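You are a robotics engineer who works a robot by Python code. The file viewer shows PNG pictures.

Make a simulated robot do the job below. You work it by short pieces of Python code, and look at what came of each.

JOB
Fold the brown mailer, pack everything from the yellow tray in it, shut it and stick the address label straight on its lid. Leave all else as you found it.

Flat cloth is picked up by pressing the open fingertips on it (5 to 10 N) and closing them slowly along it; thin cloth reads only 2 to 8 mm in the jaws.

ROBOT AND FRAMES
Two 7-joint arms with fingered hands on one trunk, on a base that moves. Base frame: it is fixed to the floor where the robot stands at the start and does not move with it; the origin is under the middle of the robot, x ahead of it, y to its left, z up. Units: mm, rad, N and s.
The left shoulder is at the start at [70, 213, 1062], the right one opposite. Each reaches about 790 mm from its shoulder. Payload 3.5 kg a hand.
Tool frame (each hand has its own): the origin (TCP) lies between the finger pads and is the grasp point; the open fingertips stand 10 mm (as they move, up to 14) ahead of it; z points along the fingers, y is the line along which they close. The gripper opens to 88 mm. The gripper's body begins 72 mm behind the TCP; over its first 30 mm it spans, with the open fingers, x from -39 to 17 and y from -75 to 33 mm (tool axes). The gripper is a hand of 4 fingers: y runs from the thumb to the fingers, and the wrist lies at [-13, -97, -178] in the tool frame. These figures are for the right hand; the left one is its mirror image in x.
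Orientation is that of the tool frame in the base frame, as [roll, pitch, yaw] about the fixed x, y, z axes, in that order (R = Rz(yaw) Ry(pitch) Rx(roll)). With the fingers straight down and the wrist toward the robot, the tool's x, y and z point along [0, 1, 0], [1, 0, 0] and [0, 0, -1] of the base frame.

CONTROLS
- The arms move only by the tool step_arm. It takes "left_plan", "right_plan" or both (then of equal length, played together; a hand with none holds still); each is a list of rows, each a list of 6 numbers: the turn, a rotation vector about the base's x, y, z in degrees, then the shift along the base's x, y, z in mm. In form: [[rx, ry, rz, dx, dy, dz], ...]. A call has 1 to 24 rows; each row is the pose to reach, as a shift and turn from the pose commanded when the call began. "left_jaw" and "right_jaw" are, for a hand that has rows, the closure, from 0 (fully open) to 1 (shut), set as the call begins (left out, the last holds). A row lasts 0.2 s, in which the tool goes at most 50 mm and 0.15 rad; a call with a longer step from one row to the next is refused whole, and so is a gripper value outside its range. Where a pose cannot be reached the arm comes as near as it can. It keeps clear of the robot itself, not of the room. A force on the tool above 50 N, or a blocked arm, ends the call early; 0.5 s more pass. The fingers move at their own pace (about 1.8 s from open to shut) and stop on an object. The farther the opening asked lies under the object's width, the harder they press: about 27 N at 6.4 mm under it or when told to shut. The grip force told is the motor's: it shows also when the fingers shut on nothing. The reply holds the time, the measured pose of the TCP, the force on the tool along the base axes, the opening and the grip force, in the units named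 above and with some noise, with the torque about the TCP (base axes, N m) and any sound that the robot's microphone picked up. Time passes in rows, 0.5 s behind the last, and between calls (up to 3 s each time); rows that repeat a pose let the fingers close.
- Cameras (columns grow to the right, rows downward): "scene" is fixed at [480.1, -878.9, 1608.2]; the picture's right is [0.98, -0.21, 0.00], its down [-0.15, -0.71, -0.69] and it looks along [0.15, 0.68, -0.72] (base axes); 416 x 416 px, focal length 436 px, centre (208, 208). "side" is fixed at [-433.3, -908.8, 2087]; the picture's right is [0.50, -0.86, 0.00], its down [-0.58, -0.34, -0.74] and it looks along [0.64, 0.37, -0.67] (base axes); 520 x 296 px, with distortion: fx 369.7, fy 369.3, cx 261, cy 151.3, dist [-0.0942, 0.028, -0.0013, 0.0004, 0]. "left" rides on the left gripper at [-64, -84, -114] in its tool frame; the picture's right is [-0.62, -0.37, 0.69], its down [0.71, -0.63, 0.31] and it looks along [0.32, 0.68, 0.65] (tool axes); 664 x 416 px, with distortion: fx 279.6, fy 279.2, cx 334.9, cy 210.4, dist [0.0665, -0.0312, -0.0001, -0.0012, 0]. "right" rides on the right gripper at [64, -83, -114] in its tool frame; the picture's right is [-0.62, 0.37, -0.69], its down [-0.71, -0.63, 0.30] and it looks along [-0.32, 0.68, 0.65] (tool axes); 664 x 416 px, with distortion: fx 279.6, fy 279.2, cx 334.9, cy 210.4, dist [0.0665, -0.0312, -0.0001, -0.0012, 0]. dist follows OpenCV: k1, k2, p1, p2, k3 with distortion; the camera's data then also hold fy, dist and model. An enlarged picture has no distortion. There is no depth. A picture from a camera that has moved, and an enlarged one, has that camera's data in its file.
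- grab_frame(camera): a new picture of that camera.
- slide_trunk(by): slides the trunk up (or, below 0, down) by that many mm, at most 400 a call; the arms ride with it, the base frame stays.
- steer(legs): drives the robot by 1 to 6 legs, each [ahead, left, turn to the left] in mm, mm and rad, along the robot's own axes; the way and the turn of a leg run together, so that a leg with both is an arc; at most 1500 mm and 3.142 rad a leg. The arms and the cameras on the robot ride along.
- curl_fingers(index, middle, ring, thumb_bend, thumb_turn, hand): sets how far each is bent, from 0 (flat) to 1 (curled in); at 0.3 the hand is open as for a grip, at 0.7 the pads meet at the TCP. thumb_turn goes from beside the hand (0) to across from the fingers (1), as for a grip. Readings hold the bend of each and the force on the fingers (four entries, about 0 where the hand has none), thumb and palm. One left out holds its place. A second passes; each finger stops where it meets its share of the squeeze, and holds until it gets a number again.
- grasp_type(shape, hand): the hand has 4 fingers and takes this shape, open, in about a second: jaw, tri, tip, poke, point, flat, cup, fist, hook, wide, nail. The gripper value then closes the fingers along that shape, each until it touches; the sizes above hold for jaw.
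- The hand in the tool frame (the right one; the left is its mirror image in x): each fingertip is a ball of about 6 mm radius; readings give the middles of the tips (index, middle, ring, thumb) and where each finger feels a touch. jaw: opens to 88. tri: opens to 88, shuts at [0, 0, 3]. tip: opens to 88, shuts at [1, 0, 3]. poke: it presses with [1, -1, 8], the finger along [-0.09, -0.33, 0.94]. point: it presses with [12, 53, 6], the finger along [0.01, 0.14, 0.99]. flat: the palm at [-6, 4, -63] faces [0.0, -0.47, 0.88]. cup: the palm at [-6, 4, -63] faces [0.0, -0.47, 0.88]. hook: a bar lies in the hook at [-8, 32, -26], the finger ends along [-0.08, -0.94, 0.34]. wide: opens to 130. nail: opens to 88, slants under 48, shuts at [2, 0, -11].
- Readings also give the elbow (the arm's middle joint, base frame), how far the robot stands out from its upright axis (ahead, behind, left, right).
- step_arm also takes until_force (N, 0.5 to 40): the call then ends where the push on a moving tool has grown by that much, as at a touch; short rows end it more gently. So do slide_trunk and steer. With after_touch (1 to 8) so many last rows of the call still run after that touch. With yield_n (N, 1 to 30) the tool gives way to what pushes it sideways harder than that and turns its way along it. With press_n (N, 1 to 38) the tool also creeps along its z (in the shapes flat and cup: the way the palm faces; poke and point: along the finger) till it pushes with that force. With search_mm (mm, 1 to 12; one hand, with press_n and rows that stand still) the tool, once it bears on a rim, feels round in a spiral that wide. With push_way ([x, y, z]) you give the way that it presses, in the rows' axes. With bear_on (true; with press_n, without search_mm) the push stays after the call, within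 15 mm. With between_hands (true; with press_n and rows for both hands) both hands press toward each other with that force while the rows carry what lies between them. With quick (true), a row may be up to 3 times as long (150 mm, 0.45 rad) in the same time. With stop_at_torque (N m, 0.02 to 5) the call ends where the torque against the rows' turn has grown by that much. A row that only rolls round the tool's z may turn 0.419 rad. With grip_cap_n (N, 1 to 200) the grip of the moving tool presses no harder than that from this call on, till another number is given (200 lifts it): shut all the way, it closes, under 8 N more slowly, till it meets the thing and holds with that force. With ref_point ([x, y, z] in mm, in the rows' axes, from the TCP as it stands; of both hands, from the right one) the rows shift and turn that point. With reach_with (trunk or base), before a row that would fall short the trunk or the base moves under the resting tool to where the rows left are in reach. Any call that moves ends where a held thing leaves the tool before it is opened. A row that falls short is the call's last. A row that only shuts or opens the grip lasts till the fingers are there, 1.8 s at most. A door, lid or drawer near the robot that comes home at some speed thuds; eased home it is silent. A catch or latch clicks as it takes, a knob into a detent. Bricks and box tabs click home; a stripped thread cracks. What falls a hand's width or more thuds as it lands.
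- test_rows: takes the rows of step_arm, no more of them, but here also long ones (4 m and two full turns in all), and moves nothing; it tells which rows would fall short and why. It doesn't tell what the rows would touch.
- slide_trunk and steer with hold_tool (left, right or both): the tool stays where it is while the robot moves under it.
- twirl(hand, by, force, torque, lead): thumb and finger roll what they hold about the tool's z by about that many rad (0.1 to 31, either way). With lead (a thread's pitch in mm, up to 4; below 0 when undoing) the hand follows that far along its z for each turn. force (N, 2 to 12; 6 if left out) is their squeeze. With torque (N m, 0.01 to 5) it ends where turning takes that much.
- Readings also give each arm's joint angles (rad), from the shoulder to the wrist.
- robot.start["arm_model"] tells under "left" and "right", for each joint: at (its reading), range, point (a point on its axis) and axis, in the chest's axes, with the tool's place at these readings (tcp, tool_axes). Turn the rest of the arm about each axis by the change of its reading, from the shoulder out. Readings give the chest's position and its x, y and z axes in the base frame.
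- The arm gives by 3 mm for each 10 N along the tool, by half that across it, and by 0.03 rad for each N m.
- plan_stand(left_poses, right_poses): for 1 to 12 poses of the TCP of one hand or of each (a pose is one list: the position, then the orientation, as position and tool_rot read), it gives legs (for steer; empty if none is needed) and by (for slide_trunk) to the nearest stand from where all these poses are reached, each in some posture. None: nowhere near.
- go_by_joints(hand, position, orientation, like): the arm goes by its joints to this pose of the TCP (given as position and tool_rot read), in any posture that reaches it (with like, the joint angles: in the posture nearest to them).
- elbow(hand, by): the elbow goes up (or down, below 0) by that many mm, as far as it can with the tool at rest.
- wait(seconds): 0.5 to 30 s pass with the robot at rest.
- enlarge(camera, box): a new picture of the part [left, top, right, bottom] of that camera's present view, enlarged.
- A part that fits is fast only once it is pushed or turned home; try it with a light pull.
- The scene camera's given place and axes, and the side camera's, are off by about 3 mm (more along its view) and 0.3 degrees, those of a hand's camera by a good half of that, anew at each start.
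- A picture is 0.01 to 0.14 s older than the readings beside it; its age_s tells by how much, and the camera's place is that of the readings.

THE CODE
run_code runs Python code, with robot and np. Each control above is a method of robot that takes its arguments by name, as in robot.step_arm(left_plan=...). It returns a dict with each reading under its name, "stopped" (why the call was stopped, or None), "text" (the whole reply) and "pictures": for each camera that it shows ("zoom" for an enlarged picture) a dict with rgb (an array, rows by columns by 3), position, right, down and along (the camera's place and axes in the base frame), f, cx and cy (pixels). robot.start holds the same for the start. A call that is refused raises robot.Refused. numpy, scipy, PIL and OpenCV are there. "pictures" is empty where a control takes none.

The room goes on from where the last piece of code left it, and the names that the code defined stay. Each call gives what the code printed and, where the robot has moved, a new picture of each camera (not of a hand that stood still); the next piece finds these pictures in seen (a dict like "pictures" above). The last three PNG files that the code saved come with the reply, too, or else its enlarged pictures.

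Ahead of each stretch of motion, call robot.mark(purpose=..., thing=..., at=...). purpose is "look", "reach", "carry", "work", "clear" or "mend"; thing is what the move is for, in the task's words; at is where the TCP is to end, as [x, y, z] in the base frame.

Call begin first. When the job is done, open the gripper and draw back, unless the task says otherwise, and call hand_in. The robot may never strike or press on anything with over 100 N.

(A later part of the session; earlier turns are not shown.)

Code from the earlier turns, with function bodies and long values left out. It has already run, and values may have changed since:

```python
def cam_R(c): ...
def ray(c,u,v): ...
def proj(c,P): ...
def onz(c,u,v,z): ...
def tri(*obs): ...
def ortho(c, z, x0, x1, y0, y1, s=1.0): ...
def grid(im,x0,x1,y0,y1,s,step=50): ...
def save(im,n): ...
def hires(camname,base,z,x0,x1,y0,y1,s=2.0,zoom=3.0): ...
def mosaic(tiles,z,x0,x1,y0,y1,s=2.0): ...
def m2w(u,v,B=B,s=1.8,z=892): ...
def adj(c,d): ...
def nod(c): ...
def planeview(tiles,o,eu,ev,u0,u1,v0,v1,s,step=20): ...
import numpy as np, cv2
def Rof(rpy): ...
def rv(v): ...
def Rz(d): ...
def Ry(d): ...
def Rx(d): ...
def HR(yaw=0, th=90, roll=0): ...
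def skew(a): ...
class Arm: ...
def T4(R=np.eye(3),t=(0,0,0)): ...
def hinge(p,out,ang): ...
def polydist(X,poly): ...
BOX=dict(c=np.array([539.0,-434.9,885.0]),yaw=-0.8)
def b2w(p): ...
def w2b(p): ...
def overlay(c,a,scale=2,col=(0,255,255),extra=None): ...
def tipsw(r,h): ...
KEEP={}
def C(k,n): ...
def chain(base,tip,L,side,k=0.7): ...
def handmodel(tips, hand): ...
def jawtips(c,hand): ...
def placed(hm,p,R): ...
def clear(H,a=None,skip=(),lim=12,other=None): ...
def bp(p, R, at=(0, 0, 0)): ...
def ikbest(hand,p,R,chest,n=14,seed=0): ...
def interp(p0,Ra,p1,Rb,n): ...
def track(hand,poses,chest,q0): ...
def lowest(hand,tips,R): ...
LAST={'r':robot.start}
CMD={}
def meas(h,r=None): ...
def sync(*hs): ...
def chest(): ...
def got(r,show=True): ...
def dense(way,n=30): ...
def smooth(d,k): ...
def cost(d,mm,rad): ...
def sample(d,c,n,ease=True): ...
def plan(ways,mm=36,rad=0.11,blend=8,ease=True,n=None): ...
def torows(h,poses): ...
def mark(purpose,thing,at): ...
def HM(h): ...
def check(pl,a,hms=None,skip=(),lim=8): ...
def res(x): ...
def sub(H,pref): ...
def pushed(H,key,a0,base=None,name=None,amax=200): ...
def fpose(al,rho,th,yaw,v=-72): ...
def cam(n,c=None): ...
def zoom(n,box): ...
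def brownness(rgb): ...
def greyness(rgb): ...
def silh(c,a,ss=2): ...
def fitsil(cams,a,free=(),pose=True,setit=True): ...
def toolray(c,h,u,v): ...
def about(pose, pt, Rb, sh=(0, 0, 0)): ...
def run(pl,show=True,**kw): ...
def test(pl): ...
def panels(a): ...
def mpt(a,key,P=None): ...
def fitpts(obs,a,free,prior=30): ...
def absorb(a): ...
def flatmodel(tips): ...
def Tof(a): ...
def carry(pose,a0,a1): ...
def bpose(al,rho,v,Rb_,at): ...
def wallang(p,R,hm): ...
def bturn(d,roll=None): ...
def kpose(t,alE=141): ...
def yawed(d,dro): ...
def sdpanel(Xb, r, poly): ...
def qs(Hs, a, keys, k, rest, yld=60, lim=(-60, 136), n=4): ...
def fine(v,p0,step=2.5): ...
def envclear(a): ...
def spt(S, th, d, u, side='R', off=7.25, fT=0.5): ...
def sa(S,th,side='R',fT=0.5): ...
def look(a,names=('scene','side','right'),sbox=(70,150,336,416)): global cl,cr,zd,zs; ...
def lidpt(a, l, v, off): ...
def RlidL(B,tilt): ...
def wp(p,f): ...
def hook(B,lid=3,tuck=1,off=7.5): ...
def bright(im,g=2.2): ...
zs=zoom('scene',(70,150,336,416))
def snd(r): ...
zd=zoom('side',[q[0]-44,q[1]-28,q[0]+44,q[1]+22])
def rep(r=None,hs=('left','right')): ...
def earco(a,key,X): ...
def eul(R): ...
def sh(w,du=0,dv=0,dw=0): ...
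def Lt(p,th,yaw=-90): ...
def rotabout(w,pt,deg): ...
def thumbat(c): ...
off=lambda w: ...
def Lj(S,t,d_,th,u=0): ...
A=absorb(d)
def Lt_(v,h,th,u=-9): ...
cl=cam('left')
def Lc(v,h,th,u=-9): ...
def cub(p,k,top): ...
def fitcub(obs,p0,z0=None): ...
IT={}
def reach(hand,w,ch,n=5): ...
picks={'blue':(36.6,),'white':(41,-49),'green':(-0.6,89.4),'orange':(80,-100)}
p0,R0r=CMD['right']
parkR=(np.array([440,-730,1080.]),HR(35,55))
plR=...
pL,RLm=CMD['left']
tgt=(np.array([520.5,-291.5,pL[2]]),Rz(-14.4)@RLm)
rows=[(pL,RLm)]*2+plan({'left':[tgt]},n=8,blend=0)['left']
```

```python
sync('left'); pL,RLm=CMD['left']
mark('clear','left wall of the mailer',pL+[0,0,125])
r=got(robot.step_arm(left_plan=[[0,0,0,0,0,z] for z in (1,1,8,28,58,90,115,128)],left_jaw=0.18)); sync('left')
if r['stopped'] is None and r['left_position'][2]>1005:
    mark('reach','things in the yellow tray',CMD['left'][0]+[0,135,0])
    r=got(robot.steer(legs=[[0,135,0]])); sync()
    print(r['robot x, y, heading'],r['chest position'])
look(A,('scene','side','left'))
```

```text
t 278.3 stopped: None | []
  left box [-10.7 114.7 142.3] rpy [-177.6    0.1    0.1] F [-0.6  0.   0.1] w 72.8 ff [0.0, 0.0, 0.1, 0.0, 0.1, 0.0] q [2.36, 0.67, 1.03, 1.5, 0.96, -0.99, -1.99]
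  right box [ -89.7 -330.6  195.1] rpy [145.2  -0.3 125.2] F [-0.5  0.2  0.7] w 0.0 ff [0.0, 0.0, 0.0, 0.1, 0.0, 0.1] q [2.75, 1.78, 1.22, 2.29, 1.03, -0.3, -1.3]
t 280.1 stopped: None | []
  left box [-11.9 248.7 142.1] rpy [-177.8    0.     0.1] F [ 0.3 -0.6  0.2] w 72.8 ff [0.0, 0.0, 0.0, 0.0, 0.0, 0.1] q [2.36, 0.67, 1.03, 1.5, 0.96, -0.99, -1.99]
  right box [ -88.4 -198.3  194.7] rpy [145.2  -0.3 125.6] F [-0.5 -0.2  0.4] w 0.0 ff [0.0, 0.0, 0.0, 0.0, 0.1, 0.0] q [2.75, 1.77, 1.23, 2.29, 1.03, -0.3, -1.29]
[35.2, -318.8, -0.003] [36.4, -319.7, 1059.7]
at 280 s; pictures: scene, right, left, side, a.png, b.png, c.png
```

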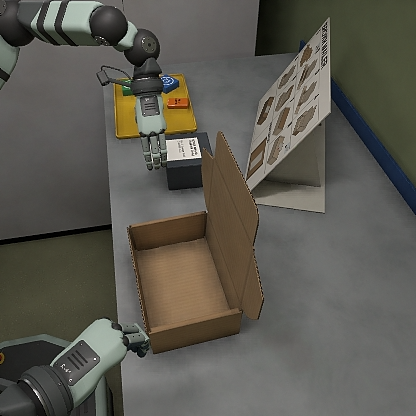

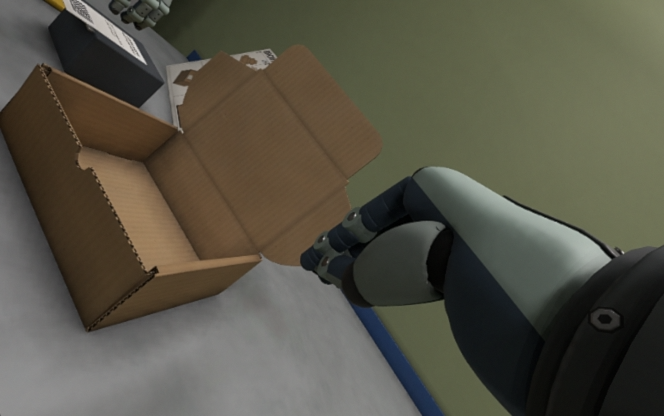

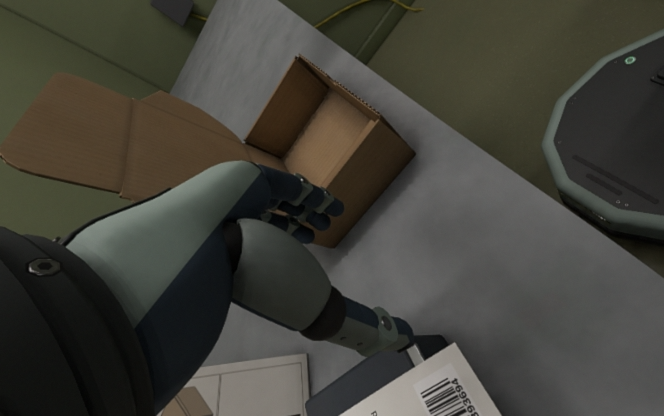

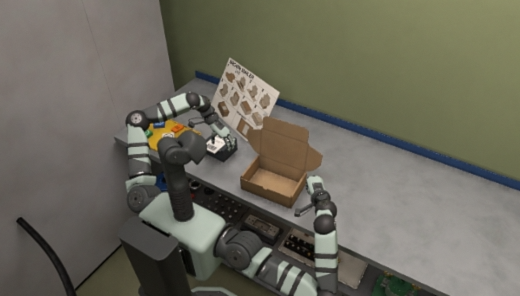

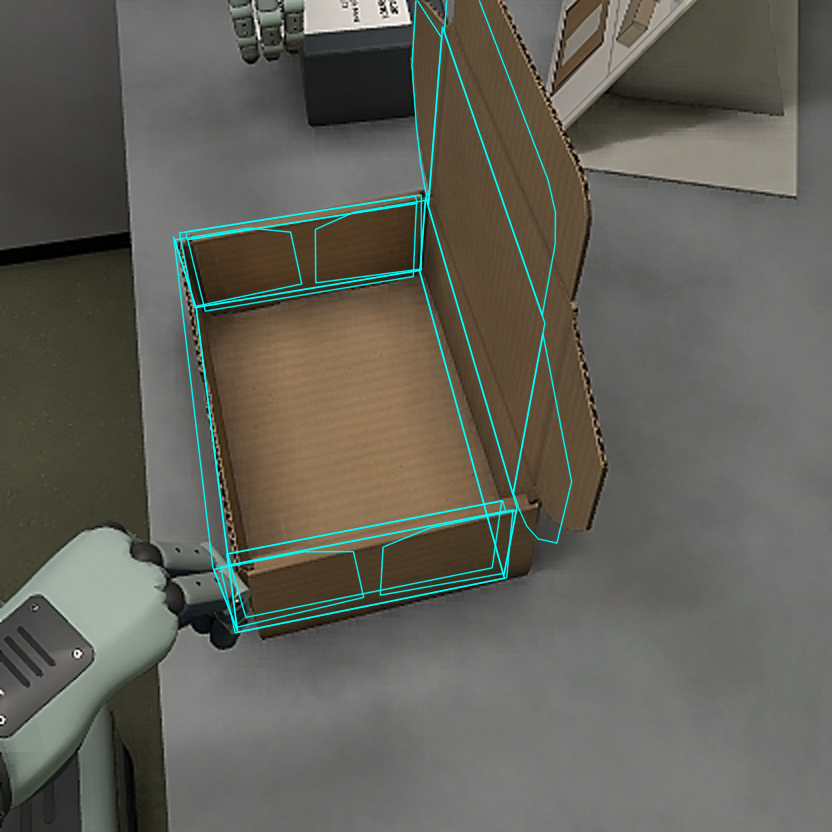

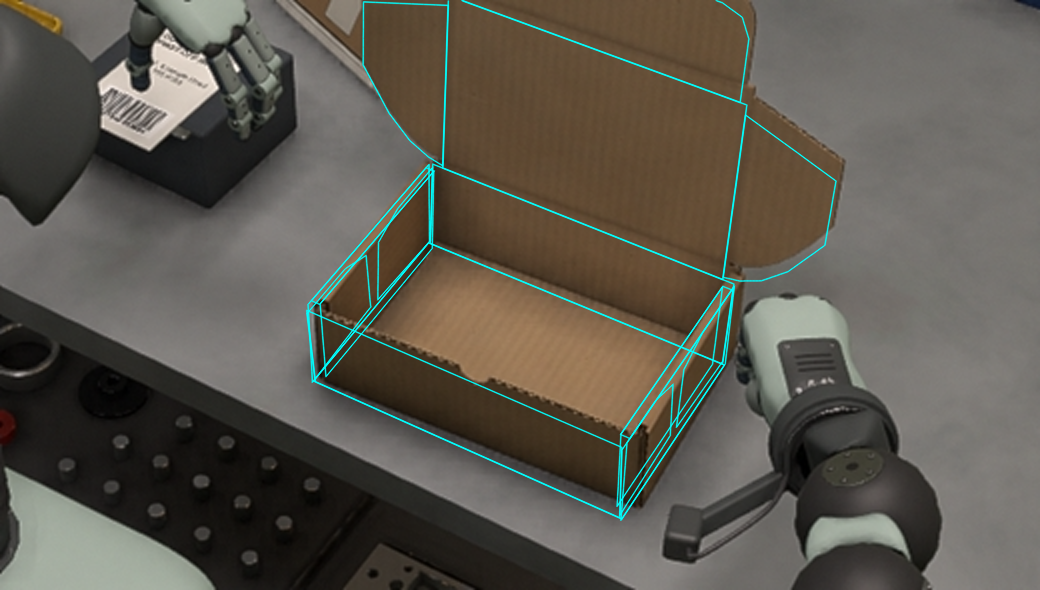

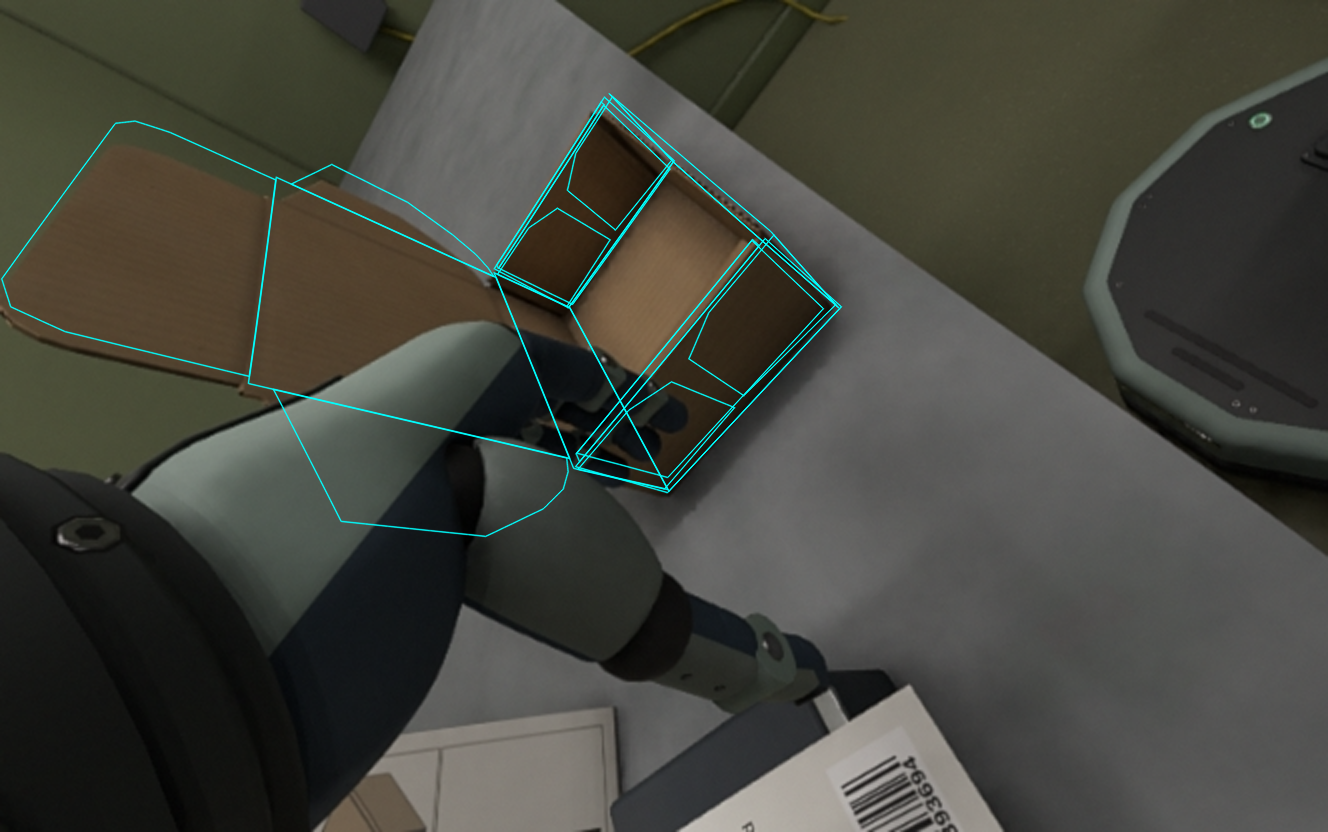

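```python
cr=cam('right'); KEEP['left_label2']=cl
d=fitpts([(zs,2,(262,639),('SR',0)),(zs,2,(530,572),('SR',1)),(zs,2,(538,505),('SR',2)),(zd,2,(643,507),('SR',0)),(zd,2,(316,382),('SL',0)),(cl,2,(829,308),('SL',0)),(cl,2,(662,493),('SL',1)),(cr,1,(90,330),('SR',0)),(cr,1,(219,293),('SR',1)),(cr,1,(260,256),('SR',2)),
 (zs,2,(606,465),('dR',5)),(zs,2,(588,529),('dR',4)),(zd,2,(845,162),('dR',5)),(cr,1,(224,51),('dL',5)),(cr,1,(346,181),('lid',3)),(cl,2,(243,386),('lid',2)),(cr,1,(155,270),('F',3)),(cr,1,(42,65),('F',2))],A,['tu','tv','rz','lid','dR','dL','F'])
A=absorb(d)
save(overlay(cr,A,2),'a.png')
hm18=HM('left'); print(LAST['r']['left_fingertips'])
hm36=handmodel(jawtips(0.36,'left'),'left')
ROLL=6
def pickpose(k,head,dz=0,dy=0):
    x,y,yaw,sx,sy,z0,h=IT[k]; R=HR(head,90,ROLL); return (np.array([x,y,z0+(9.8 if h>15 else 7.5)+dz])-R@np.array([4,-dy,3.]),R)
def placepose(k,u,v,dz=0):
    h=IT[k][6]; return bp((u,v,(9.8 if h>15 else 7.5)+dz-0.7),HR(-90,90,ROLL),(4,0,3))
def up(w,dz,dx=0,dy=0): return (w[0]+[dx,dy,dz],w[1])
JOB=[('white',-49,31,-42),('blue',36.6,31,42),('green',-0.6,-33,-42),('orange',80,-33,42)]
for k,hd,u,v in JOB:
    pk=pickpose(k,hd); pp=placepose(k,u,v)
    print(k,[reach('left',w,chest(),4) for w in (pk,up(pk,100),up(pp,110),pp)],clear(placed(hm18,*pp),A,('base','table'),15),clear(placed(hm18,*up(pp,110)),A,('base','table'),15,placed(HM('right'),*CMD['right'])))
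```

```text
{'tu': 9.0, 'tv': -1.9, 'rz': 3.0, 'lid': 1.2, 'dR': 0.5, 'dL': -5.6, 'F': 88.2}
res mm [1.6, 2.0, 2.5, 2.5, 4.0, 2.0, 3.6, 1.5, 1.7, 3.3, 1.9, 1.9, 1.7, 4.5, 2.3, 1.5, 2.5, 0.9]
BOX {'c': array([ 539. , -406.9,  881. ]), 'yaw': 3.0}
[[-4.8, 41.9, 4.8], [9.0, 41.9, 2.8], [23.2, 41.7, 1.1], [-0.5, -42.9, 1.7]]
white [np.float64(0.5), np.float64(0.34), np.float64(0.33), np.float64(0.4)] {} {}
blue [np.float64(0.65), np.float64(0.43), np.float64(0.55), np.float64(0.67)] {} {}
green [np.float64(0.4), np.float64(0.33), np.float64(0.47), np.float64(0.5)] {} {}
orange [np.float64(0.36), np.float64(0.24), np.float64(0.56), np.float64(0.71)] {} {}
at 280 s; pictures: a.png
```

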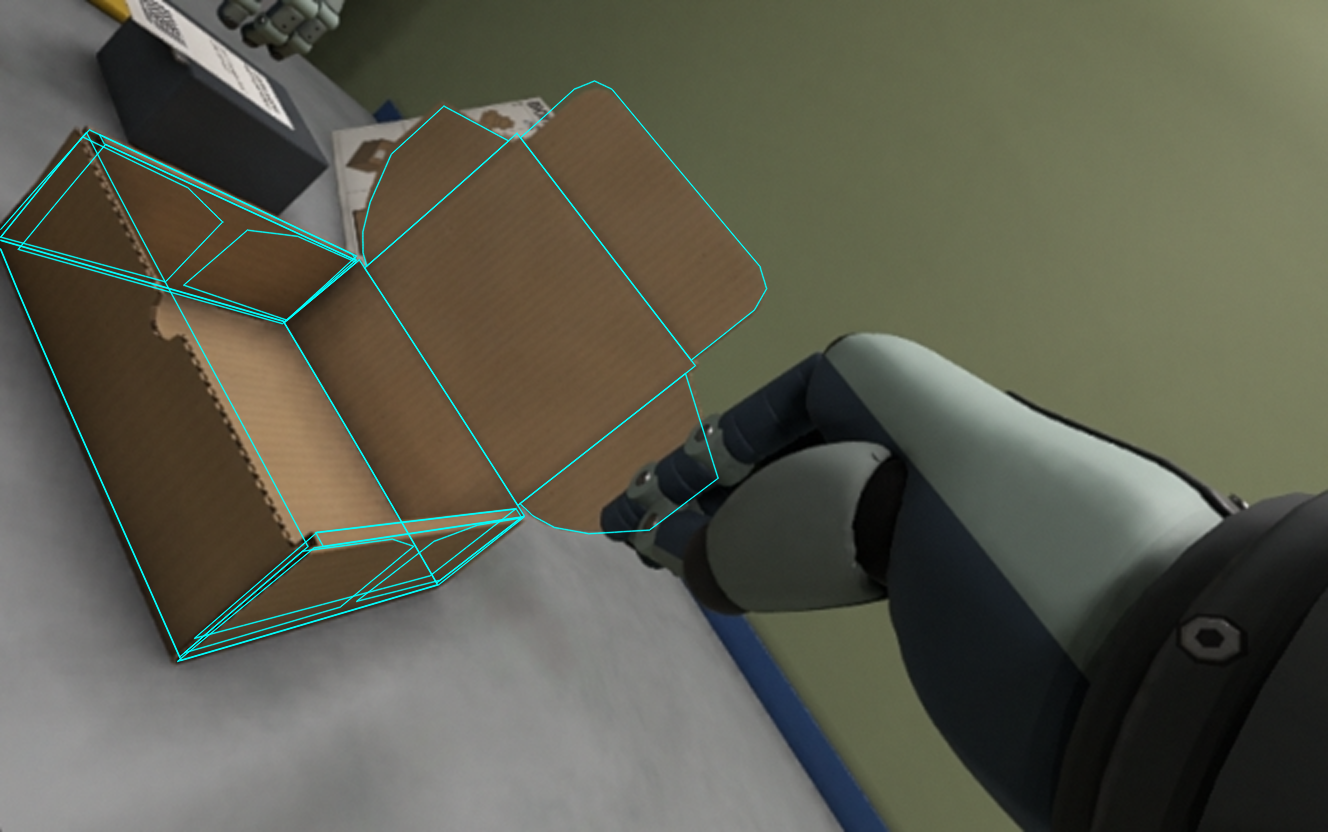

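```python
A['F']=85.5
def drawit(c,k=2,keys=None,extra=()):
    im=cv2.resize(c['rgb'],None,fx=k,fy=k,interpolation=cv2.INTER_CUBIC).copy()
    for n in (keys or IT):
        P=np.array([cub(IT[n],i,t) for t in (0,1) for i in range(4)]); 
        if ((P-c['position'])@c['along']).min()<20: continue
        uv=(proj(c,P)+0.5)*k-0.5
        for a_,b_ in [(0,1),(1,2),(2,3),(3,0),(4,5),(5,6),(6,7),(7,4),(0,4),(1,5),(2,6),(3,7)]: cv2.line(im,tuple(np.round(uv[a_]).astype(int).tolist()),tuple(np.round(uv[b_]).astype(int).tolist()),(255,0,255),1,cv2.LINE_AA)
    return im
pk=pickpose('white',-49)
pl=plan({'left':[(np.array([520,60,1015.]),HR(-65,90,4)),up(pk,85,0,-8),up(pk,32)]},mm=36,rad=0.12,blend=12)
check(pl,A,hms={'left':hm18},lim=15)
if test(pl):
    mark('reach','white FIRST OFF carton in the yellow tray',pk[0])
    r=run(pl,grip_cap_n=12)
    print(r['left_position'],CMD['left'][0])
cl=cam('left'); save(drawit(cl),'a.png')
```

```text
left 12 rows; ik err 0.0 margin 0.37 q end [ 2.4  1.   0.5  1.   0.8 -1.  -2.2]
test: every row is in reach
t 283.0 stopped: None | []
  left box [ 35.1 598.5  45.3] rpy [-179.6   -5.8   41.2] F [ 0.2 -0.1 -0.6] w 72.8 ff [0.0, 0.0, 0.1, 0.0, 0.0, 0.0] q [2.37, 1.05, 0.53, 0.99, 0.9, -0.94, -2.28]
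  right box [-107.7 -191.4  194.6] rpy [145.2  -0.3 125.5] F [-0.2 -0.9 -0.1] w 0.0 ff [0.0, 0.0, 0.0, 0.1, 0.0, 0.0] q [2.75, 1.77, 1.23, 2.28, 1.03, -0.3, -1.29]
[542.7, 192.6, 926.3] [545.5 195.1 926.8]
at 283 s; pictures: scene, left, side, a.png
```

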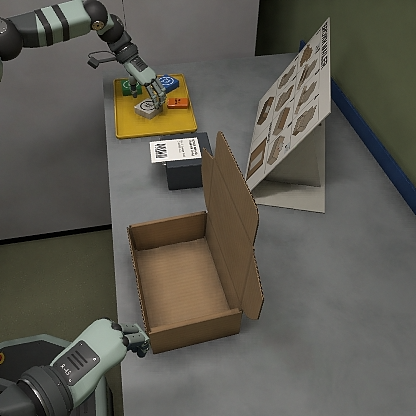

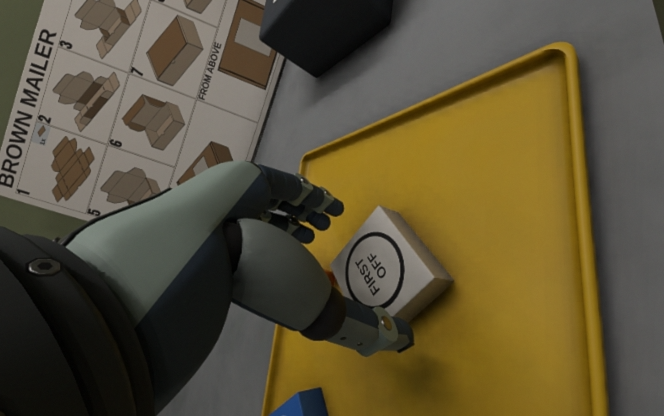

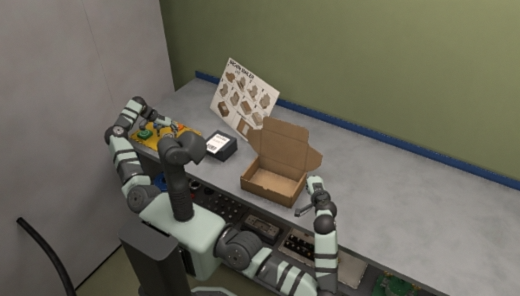

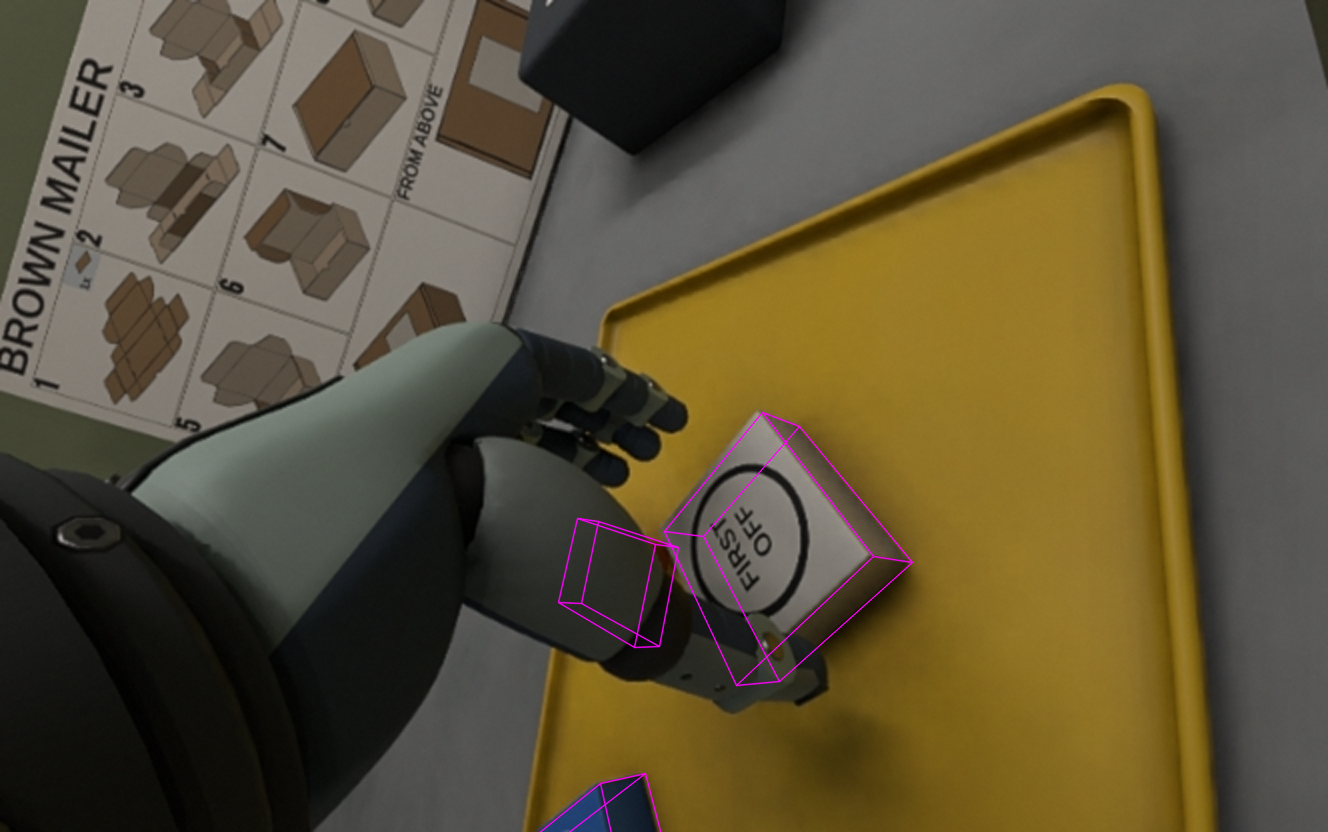

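```python
sync('left')
pl=plan({'left':[pk]},n=4,blend=0); r=run(pl)
print(np.array(r['left_position'])-pk[0])
if r['ok']:
    r=run({'left':[CMD['left']]*3},left_jaw=0.5,grip_cap_n=12); print(r['left_grasp_force'],r['left_fingertips'],r.get('left_touch'))
```

```text
t 284.8 stopped: None | []
  left box [ 40.1 602.   14.2] rpy [179.8  -6.1  41.1] F [ 0.4 -0.2  0.2] w 72.8 ff [0.0, 0.0, 0.0, 0.1, 0.0, 0.0] q [2.25, 1.09, 0.63, 0.98, 0.87, -0.89, -2.31]
  right box [-107.7 -191.3  194.6] rpy [145.2  -0.3 125.5] F [-0.1  0.2 -0.1] w 0.0 ff [0.1, 0.1, 0.1, 0.1, 0.1, 0.0] q [2.75, 1.77, 1.23, 2.29, 1.03, -0.3, -1.29]
[2.  1.3 0.4]
t 286.3 stopped: None | []
  left box [ 40.1 601.9  13.9] rpy [179.9  -6.1  41.1] F [ 0.2 -0.1  0.2] w 52.8 ff [6.3, 3.4, 1.4, 0.1, 11.1, 0.1] q [2.25, 1.09, 0.63, 0.98, 0.87, -0.88, -2.31]
  right box [-107.6 -191.3  194.6] rpy [145.2  -0.3 125.5] F [ 0.7 -0.3  0.5] w 0.0 ff [0.0, 0.1, 0.0, 0.0, 0.1, 0.0] q [2.75, 1.77, 1.23, 2.29, 1.03, -0.3, -1.29]
11.7 [[-5.5, 32.9, 2.9], [9.0, 33.3, 3.4], [22.7, 33.8, 0.4], [0.0, -31.9, 2.6]] [[-4.3, 29.7, 3.6], [8.6, 28.4, 2.4], [23.6, 29.2, 1.6], [0.1, -28.9, 3.5]]
at 286 s; pictures: scene, left, side
```

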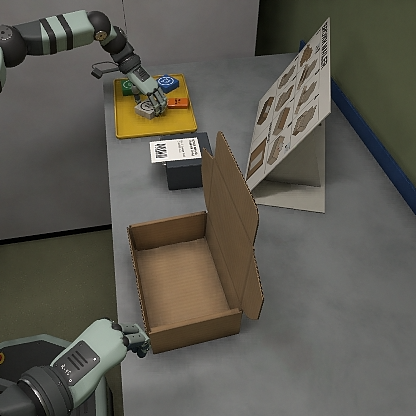

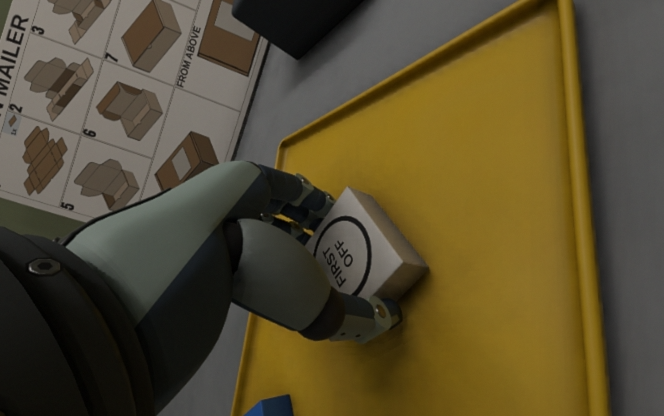

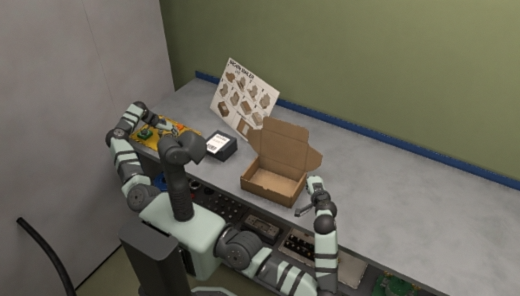

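```python
def withitem(hm,sx=57,sy=57,h=19.6,cx=4):
    Rr=Ry(0); g=[(cx+a*(sx/2-3),b*(sy/2-3),3+c*(h/2-3)) for a in (-1,0,1) for b in (-1,0,1) for c in (-1,1)]
    return np.vstack([hm[0],g]),np.r_[hm[1],[4.]*len(g)],np.r_[hm[2],['item']*len(g)]
def carry(k,hd,u,v,show=True):
    pk=CMD['left']; pp=placepose(k,u,v); h1=BOX['yaw']-90
    def Rm(f): return HR(hd+(h1-hd)*f,90,ROLL)
    way=[up(pk,45),(np.array([min(pk[0][0],560)-15,0.45*pk[0][1]+5,1000.]),Rm(0.3)),(np.array([525,-190,1012.]),Rm(0.8)),up(pp,112,-6 if u>0 else 0,12),up(pp,60),up(pp,14)]
    pl=plan({'left':way},mm=38,rad=0.125,blend=12); pl['left']+=interp(*pl['left'][-1],*pp,3)
    if show: check(pl,A,hms={'left':withitem(hm36)},skip=('base','table'),lim=10)
    return pl,pp
sync('left')
pl,pp=carry('white',-49,31,-42)
if test(pl):
    mark('carry','white FIRST OFF carton, into the mailer',pp[0])
    r=run(pl); print(np.array(r['left_position'])-pp[0],r['left_mean force'] if 'left_mean force' in r else '')
look(A,('scene','right','left'))
```

```text
left 24 rows; ik err 0.0 margin 0.37 q end [ 1.9 -0.   1.1  1.2  0.5 -0.5 -1.5]
test: every row is in reach
t 292.0 stopped: None | []
  left box [ 28.5 -40.3  13.7] rpy [179.9  -6.1   3.1] F [-0.6  0.6 -0.6] w 52.8 ff [5.9, 3.9, 1.8, 0.0, 11.4, 0.0] q [1.93, -0.0, 1.16, 1.18, 0.58, -0.5, -1.58]
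  right box [-107.6 -192.4  194.5] rpy [145.2  -0.4 125.5] F [ 0.2 -0.2  0.4] w 0.0 ff [0.0, 0.0, 0.0, 0.0, 0.0, 0.0] q [2.75, 1.78, 1.23, 2.29, 1.03, -0.29, -1.29]
[1.7 1.7 2. ]
at 292 s; pictures: scene, left, side, a.png, b.png, c.png
```

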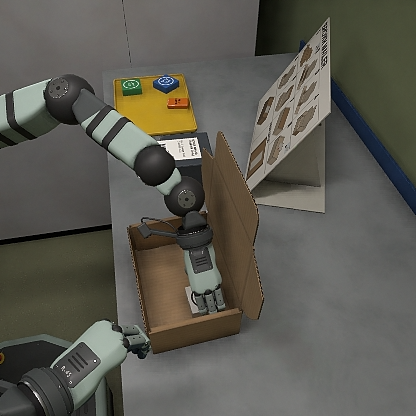

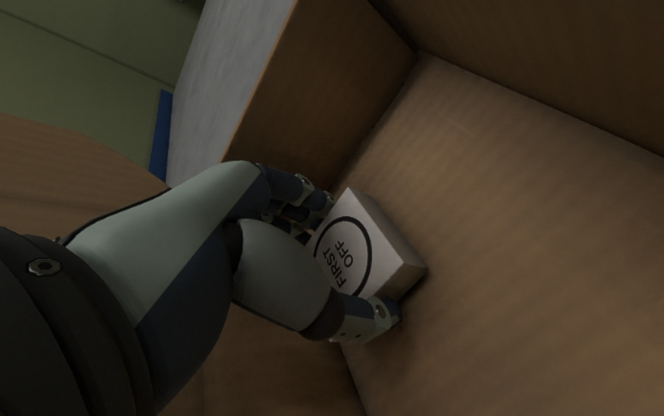

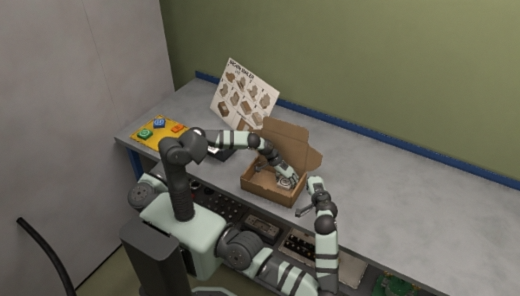

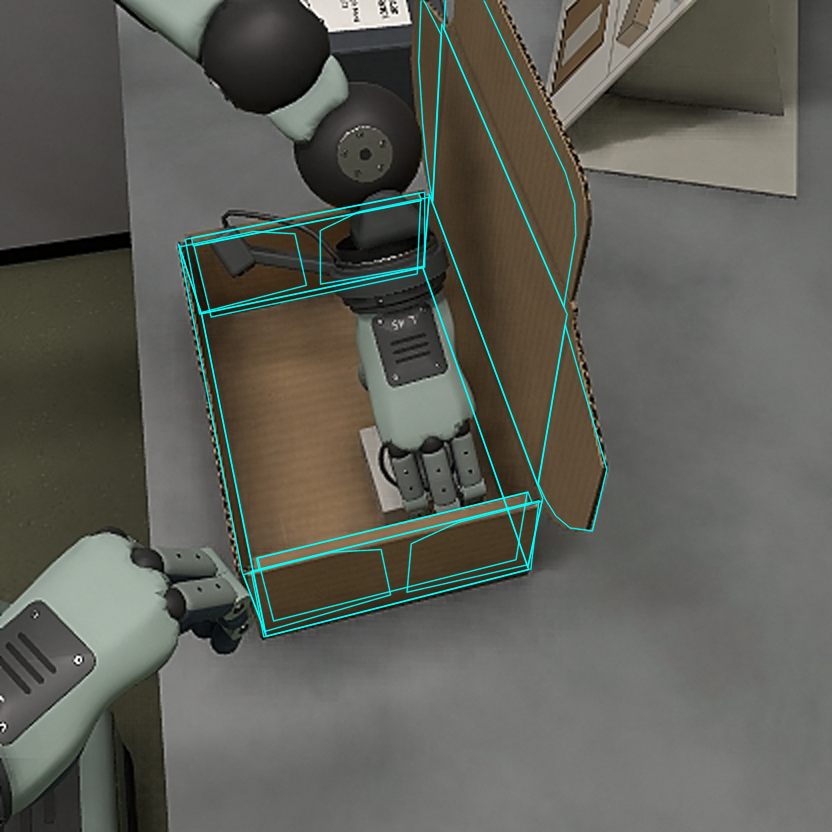

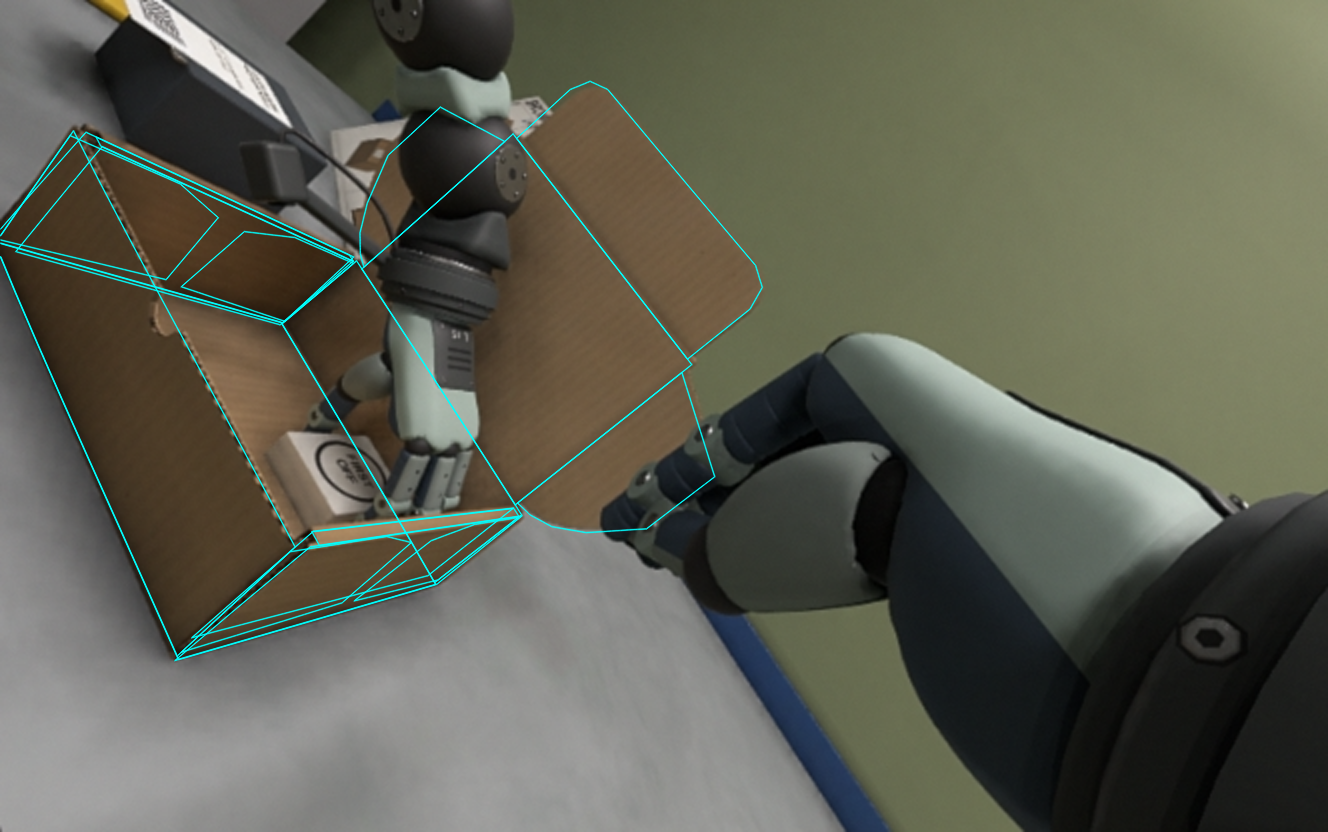

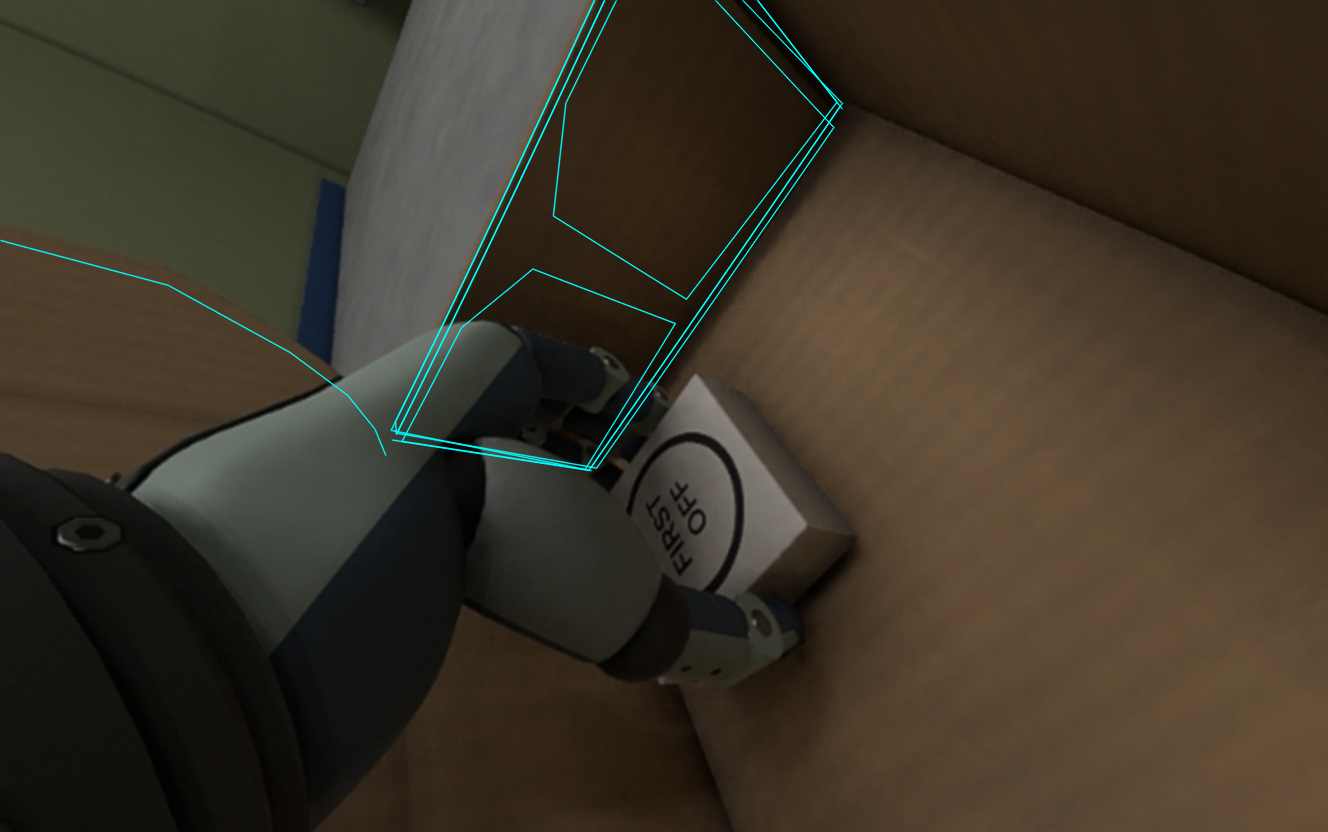

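```python
def fetch(k,hd,dy=0,dz=0,jaw=0.18):
    p0=CMD['left']; pk=pickpose(k,hd,dz,dy); h0=BOX['yaw']-90
    def Rm(f): return HR(h0+(hd-h0)*f,90,ROLL)
    rel=[up(p0,-1.5),up(p0,-1.5),up(p0,2)]
    CMD['left']=rel[-1]
    way=[up(p0,55),up(p0,108,-6,12),(np.array([525,-170,1012.]),Rm(0.22)),(np.array([min(pk[0][0],560)-10,0.45*pk[0][1]+5,1000.]),Rm(0.7)),up(pk,70,-3,-10),up(pk,22)]
    pl=plan({'left':way},mm=38,rad=0.125,blend=12); pl['left']=rel+pl['left']+interp(*pl['left'][-1],*pk,3); CMD['left']=p0
    check(pl,A,hms={'left':hm18},skip=('base','table'),lim=10)
    return pl,pk
def gofetch(k,hd,name,prev,jaw=0.18,**kw):
    pl,pk=fetch(k,hd,**kw)
    if not test(pl): return None
    rows=pl['left']
    mark('clear',prev,rows[6][0]); r=run({'left':rows[:7]},left_jaw=jaw,show=False)
    if not r['ok']: rep(r); return None
    mark('reach',name+' in the yellow tray',pk[0]); r=run({'left':rows[7:]})
    print(np.array(r['left_position'])-pk[0]); return r
r=gofetch('blue',36.6,'blue MID RUN carton','white FIRST OFF carton')
cl=cam('left'); save(drawit(cl,keys=['blue','green','orange']),'a.png')
```

```text
left 31 rows; ik err 0.0 margin 0.24 q end [ 1.9  0.7  0.5  0.4  0.7 -0.5 -0.9]
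test: every row is in reach
t 299.9 stopped: None | []
  left box [118.5 720.   15.8] rpy [179.8  -6.  126.4] F [ 0.3  0.3 -0.5] w 73.3 ff [0.0, 0.0, 0.0, 0.0, 0.1, 0.1] q [1.9, 0.75, 0.58, 0.43, 0.8, -0.42, -0.97]
  right box [-108.  -191.3  195.2] rpy [145.1  -0.3 125.5] F [ 0.  -1.8  0.4] w 0.0 ff [0.1, 0.0, 0.1, 0.0, 0.0, 0.0] q [2.76, 1.77, 1.23, 2.28, 1.03, -0.3, -1.29]
[-0.3  1.5  1.9]
at 300 s; pictures: scene, left, side, a.png
```

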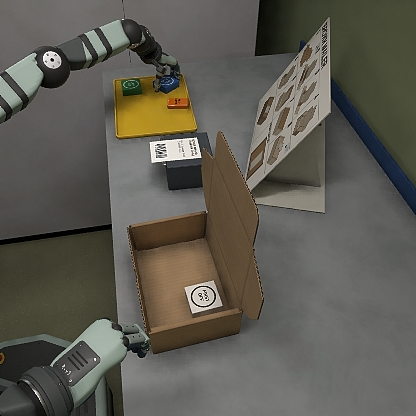

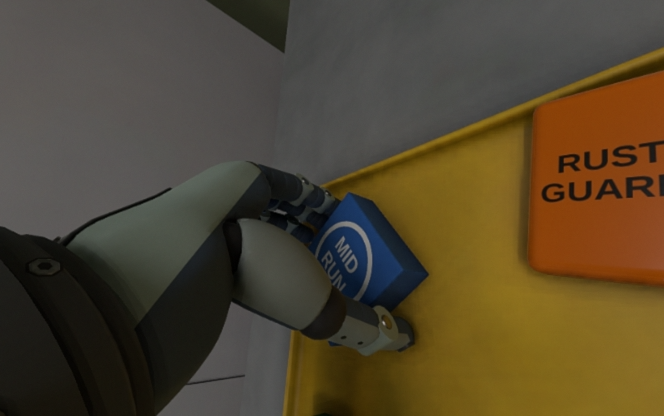

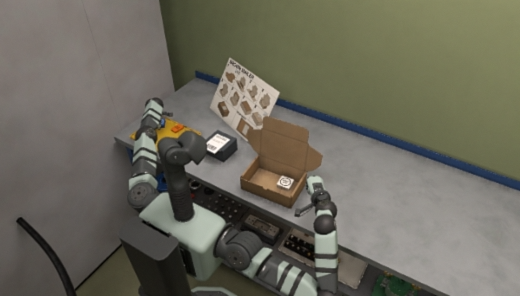

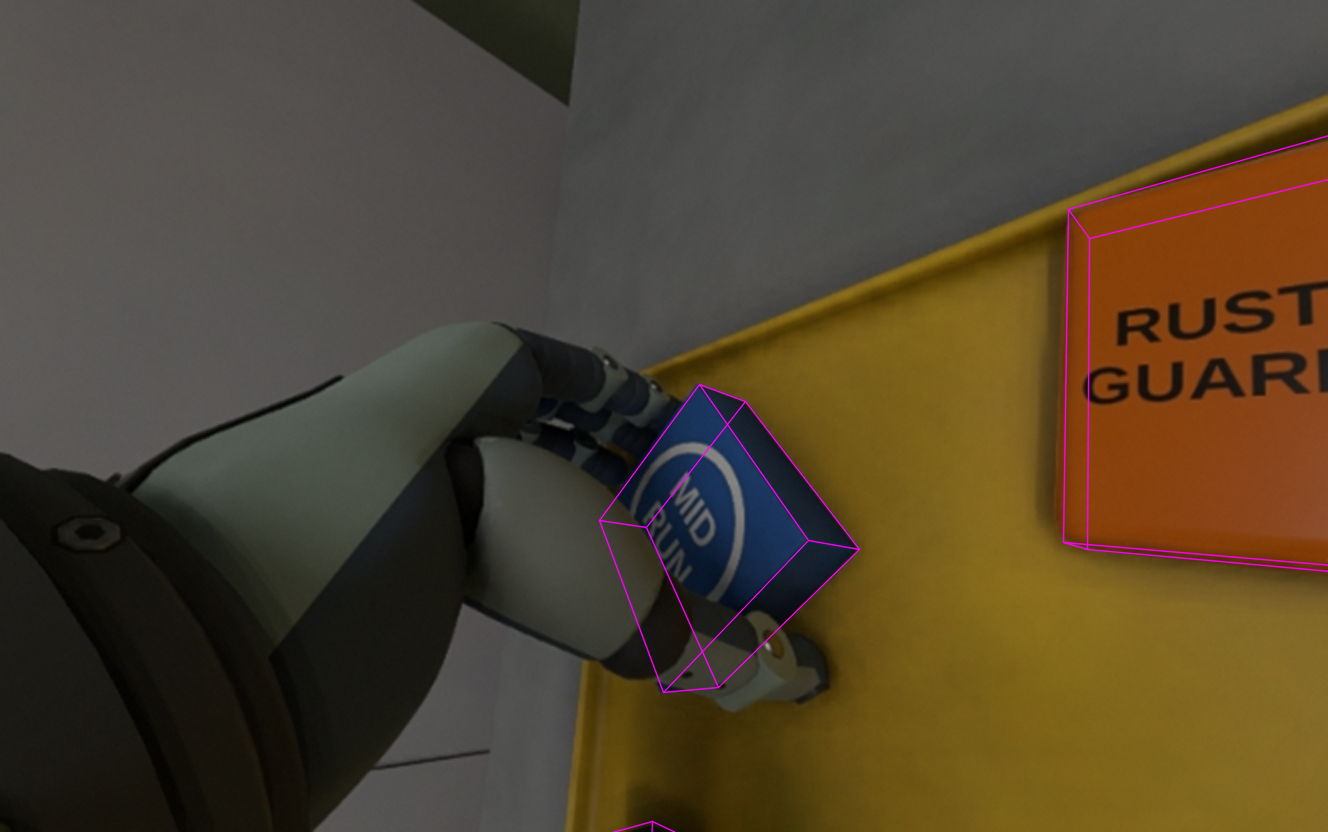

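```python
def grip(jaw,lo,hi):
    r=run({'left':[CMD['left']]*3},left_jaw=jaw,grip_cap_n=12,show=False); print('grip',r['left_grasp_force'],r['left_gripper_width'],r['left_finger forces'])
    return r['ok'] and r['left_grasp_force']>7 and lo<r['left_gripper_width']<hi
if grip(0.5,49,58):
    pl,pp=carry('blue',36.6,30,41)
    if test(pl):
        mark('carry','blue MID RUN carton, into the mailer',pp[0])
        r=run(pl); print(np.array(r['left_position'])-pp[0])
look(A,('scene','right'))
```

```text
grip 11.5 53.7 [5.5, 3.5, 2.0, 0.0, 10.9, 0.0]
left 25 rows; ik err 0.0 margin 0.25 q end [ 2.   0.2  1.1  1.4  0.6 -0.5 -1.6]
test: every row is in reach
t 307.7 stopped: None | []
  left box [25.2 39.8 13.3] rpy [179.7  -6.2   2.9] F [-0.2  0.   1.9] w 51.9 ff [5.7, 3.4, 2.3, 0.0, 11.0, 0.0] q [2.02, 0.25, 1.06, 1.46, 0.48, -0.48, -1.59]
  right box [-107.6 -192.5  194.7] rpy [145.1  -0.5 125.4] F [-0.7 -0.3  1.1] w 0.0 ff [0.0, 0.0, 0.0, 0.0, 0.0, 0.0] q [2.75, 1.78, 1.23, 2.29, 1.03, -0.29, -1.29]
[-0.4 -1.2  1.6]
at 308 s; pictures: scene, left, side, a.png, b.png
```

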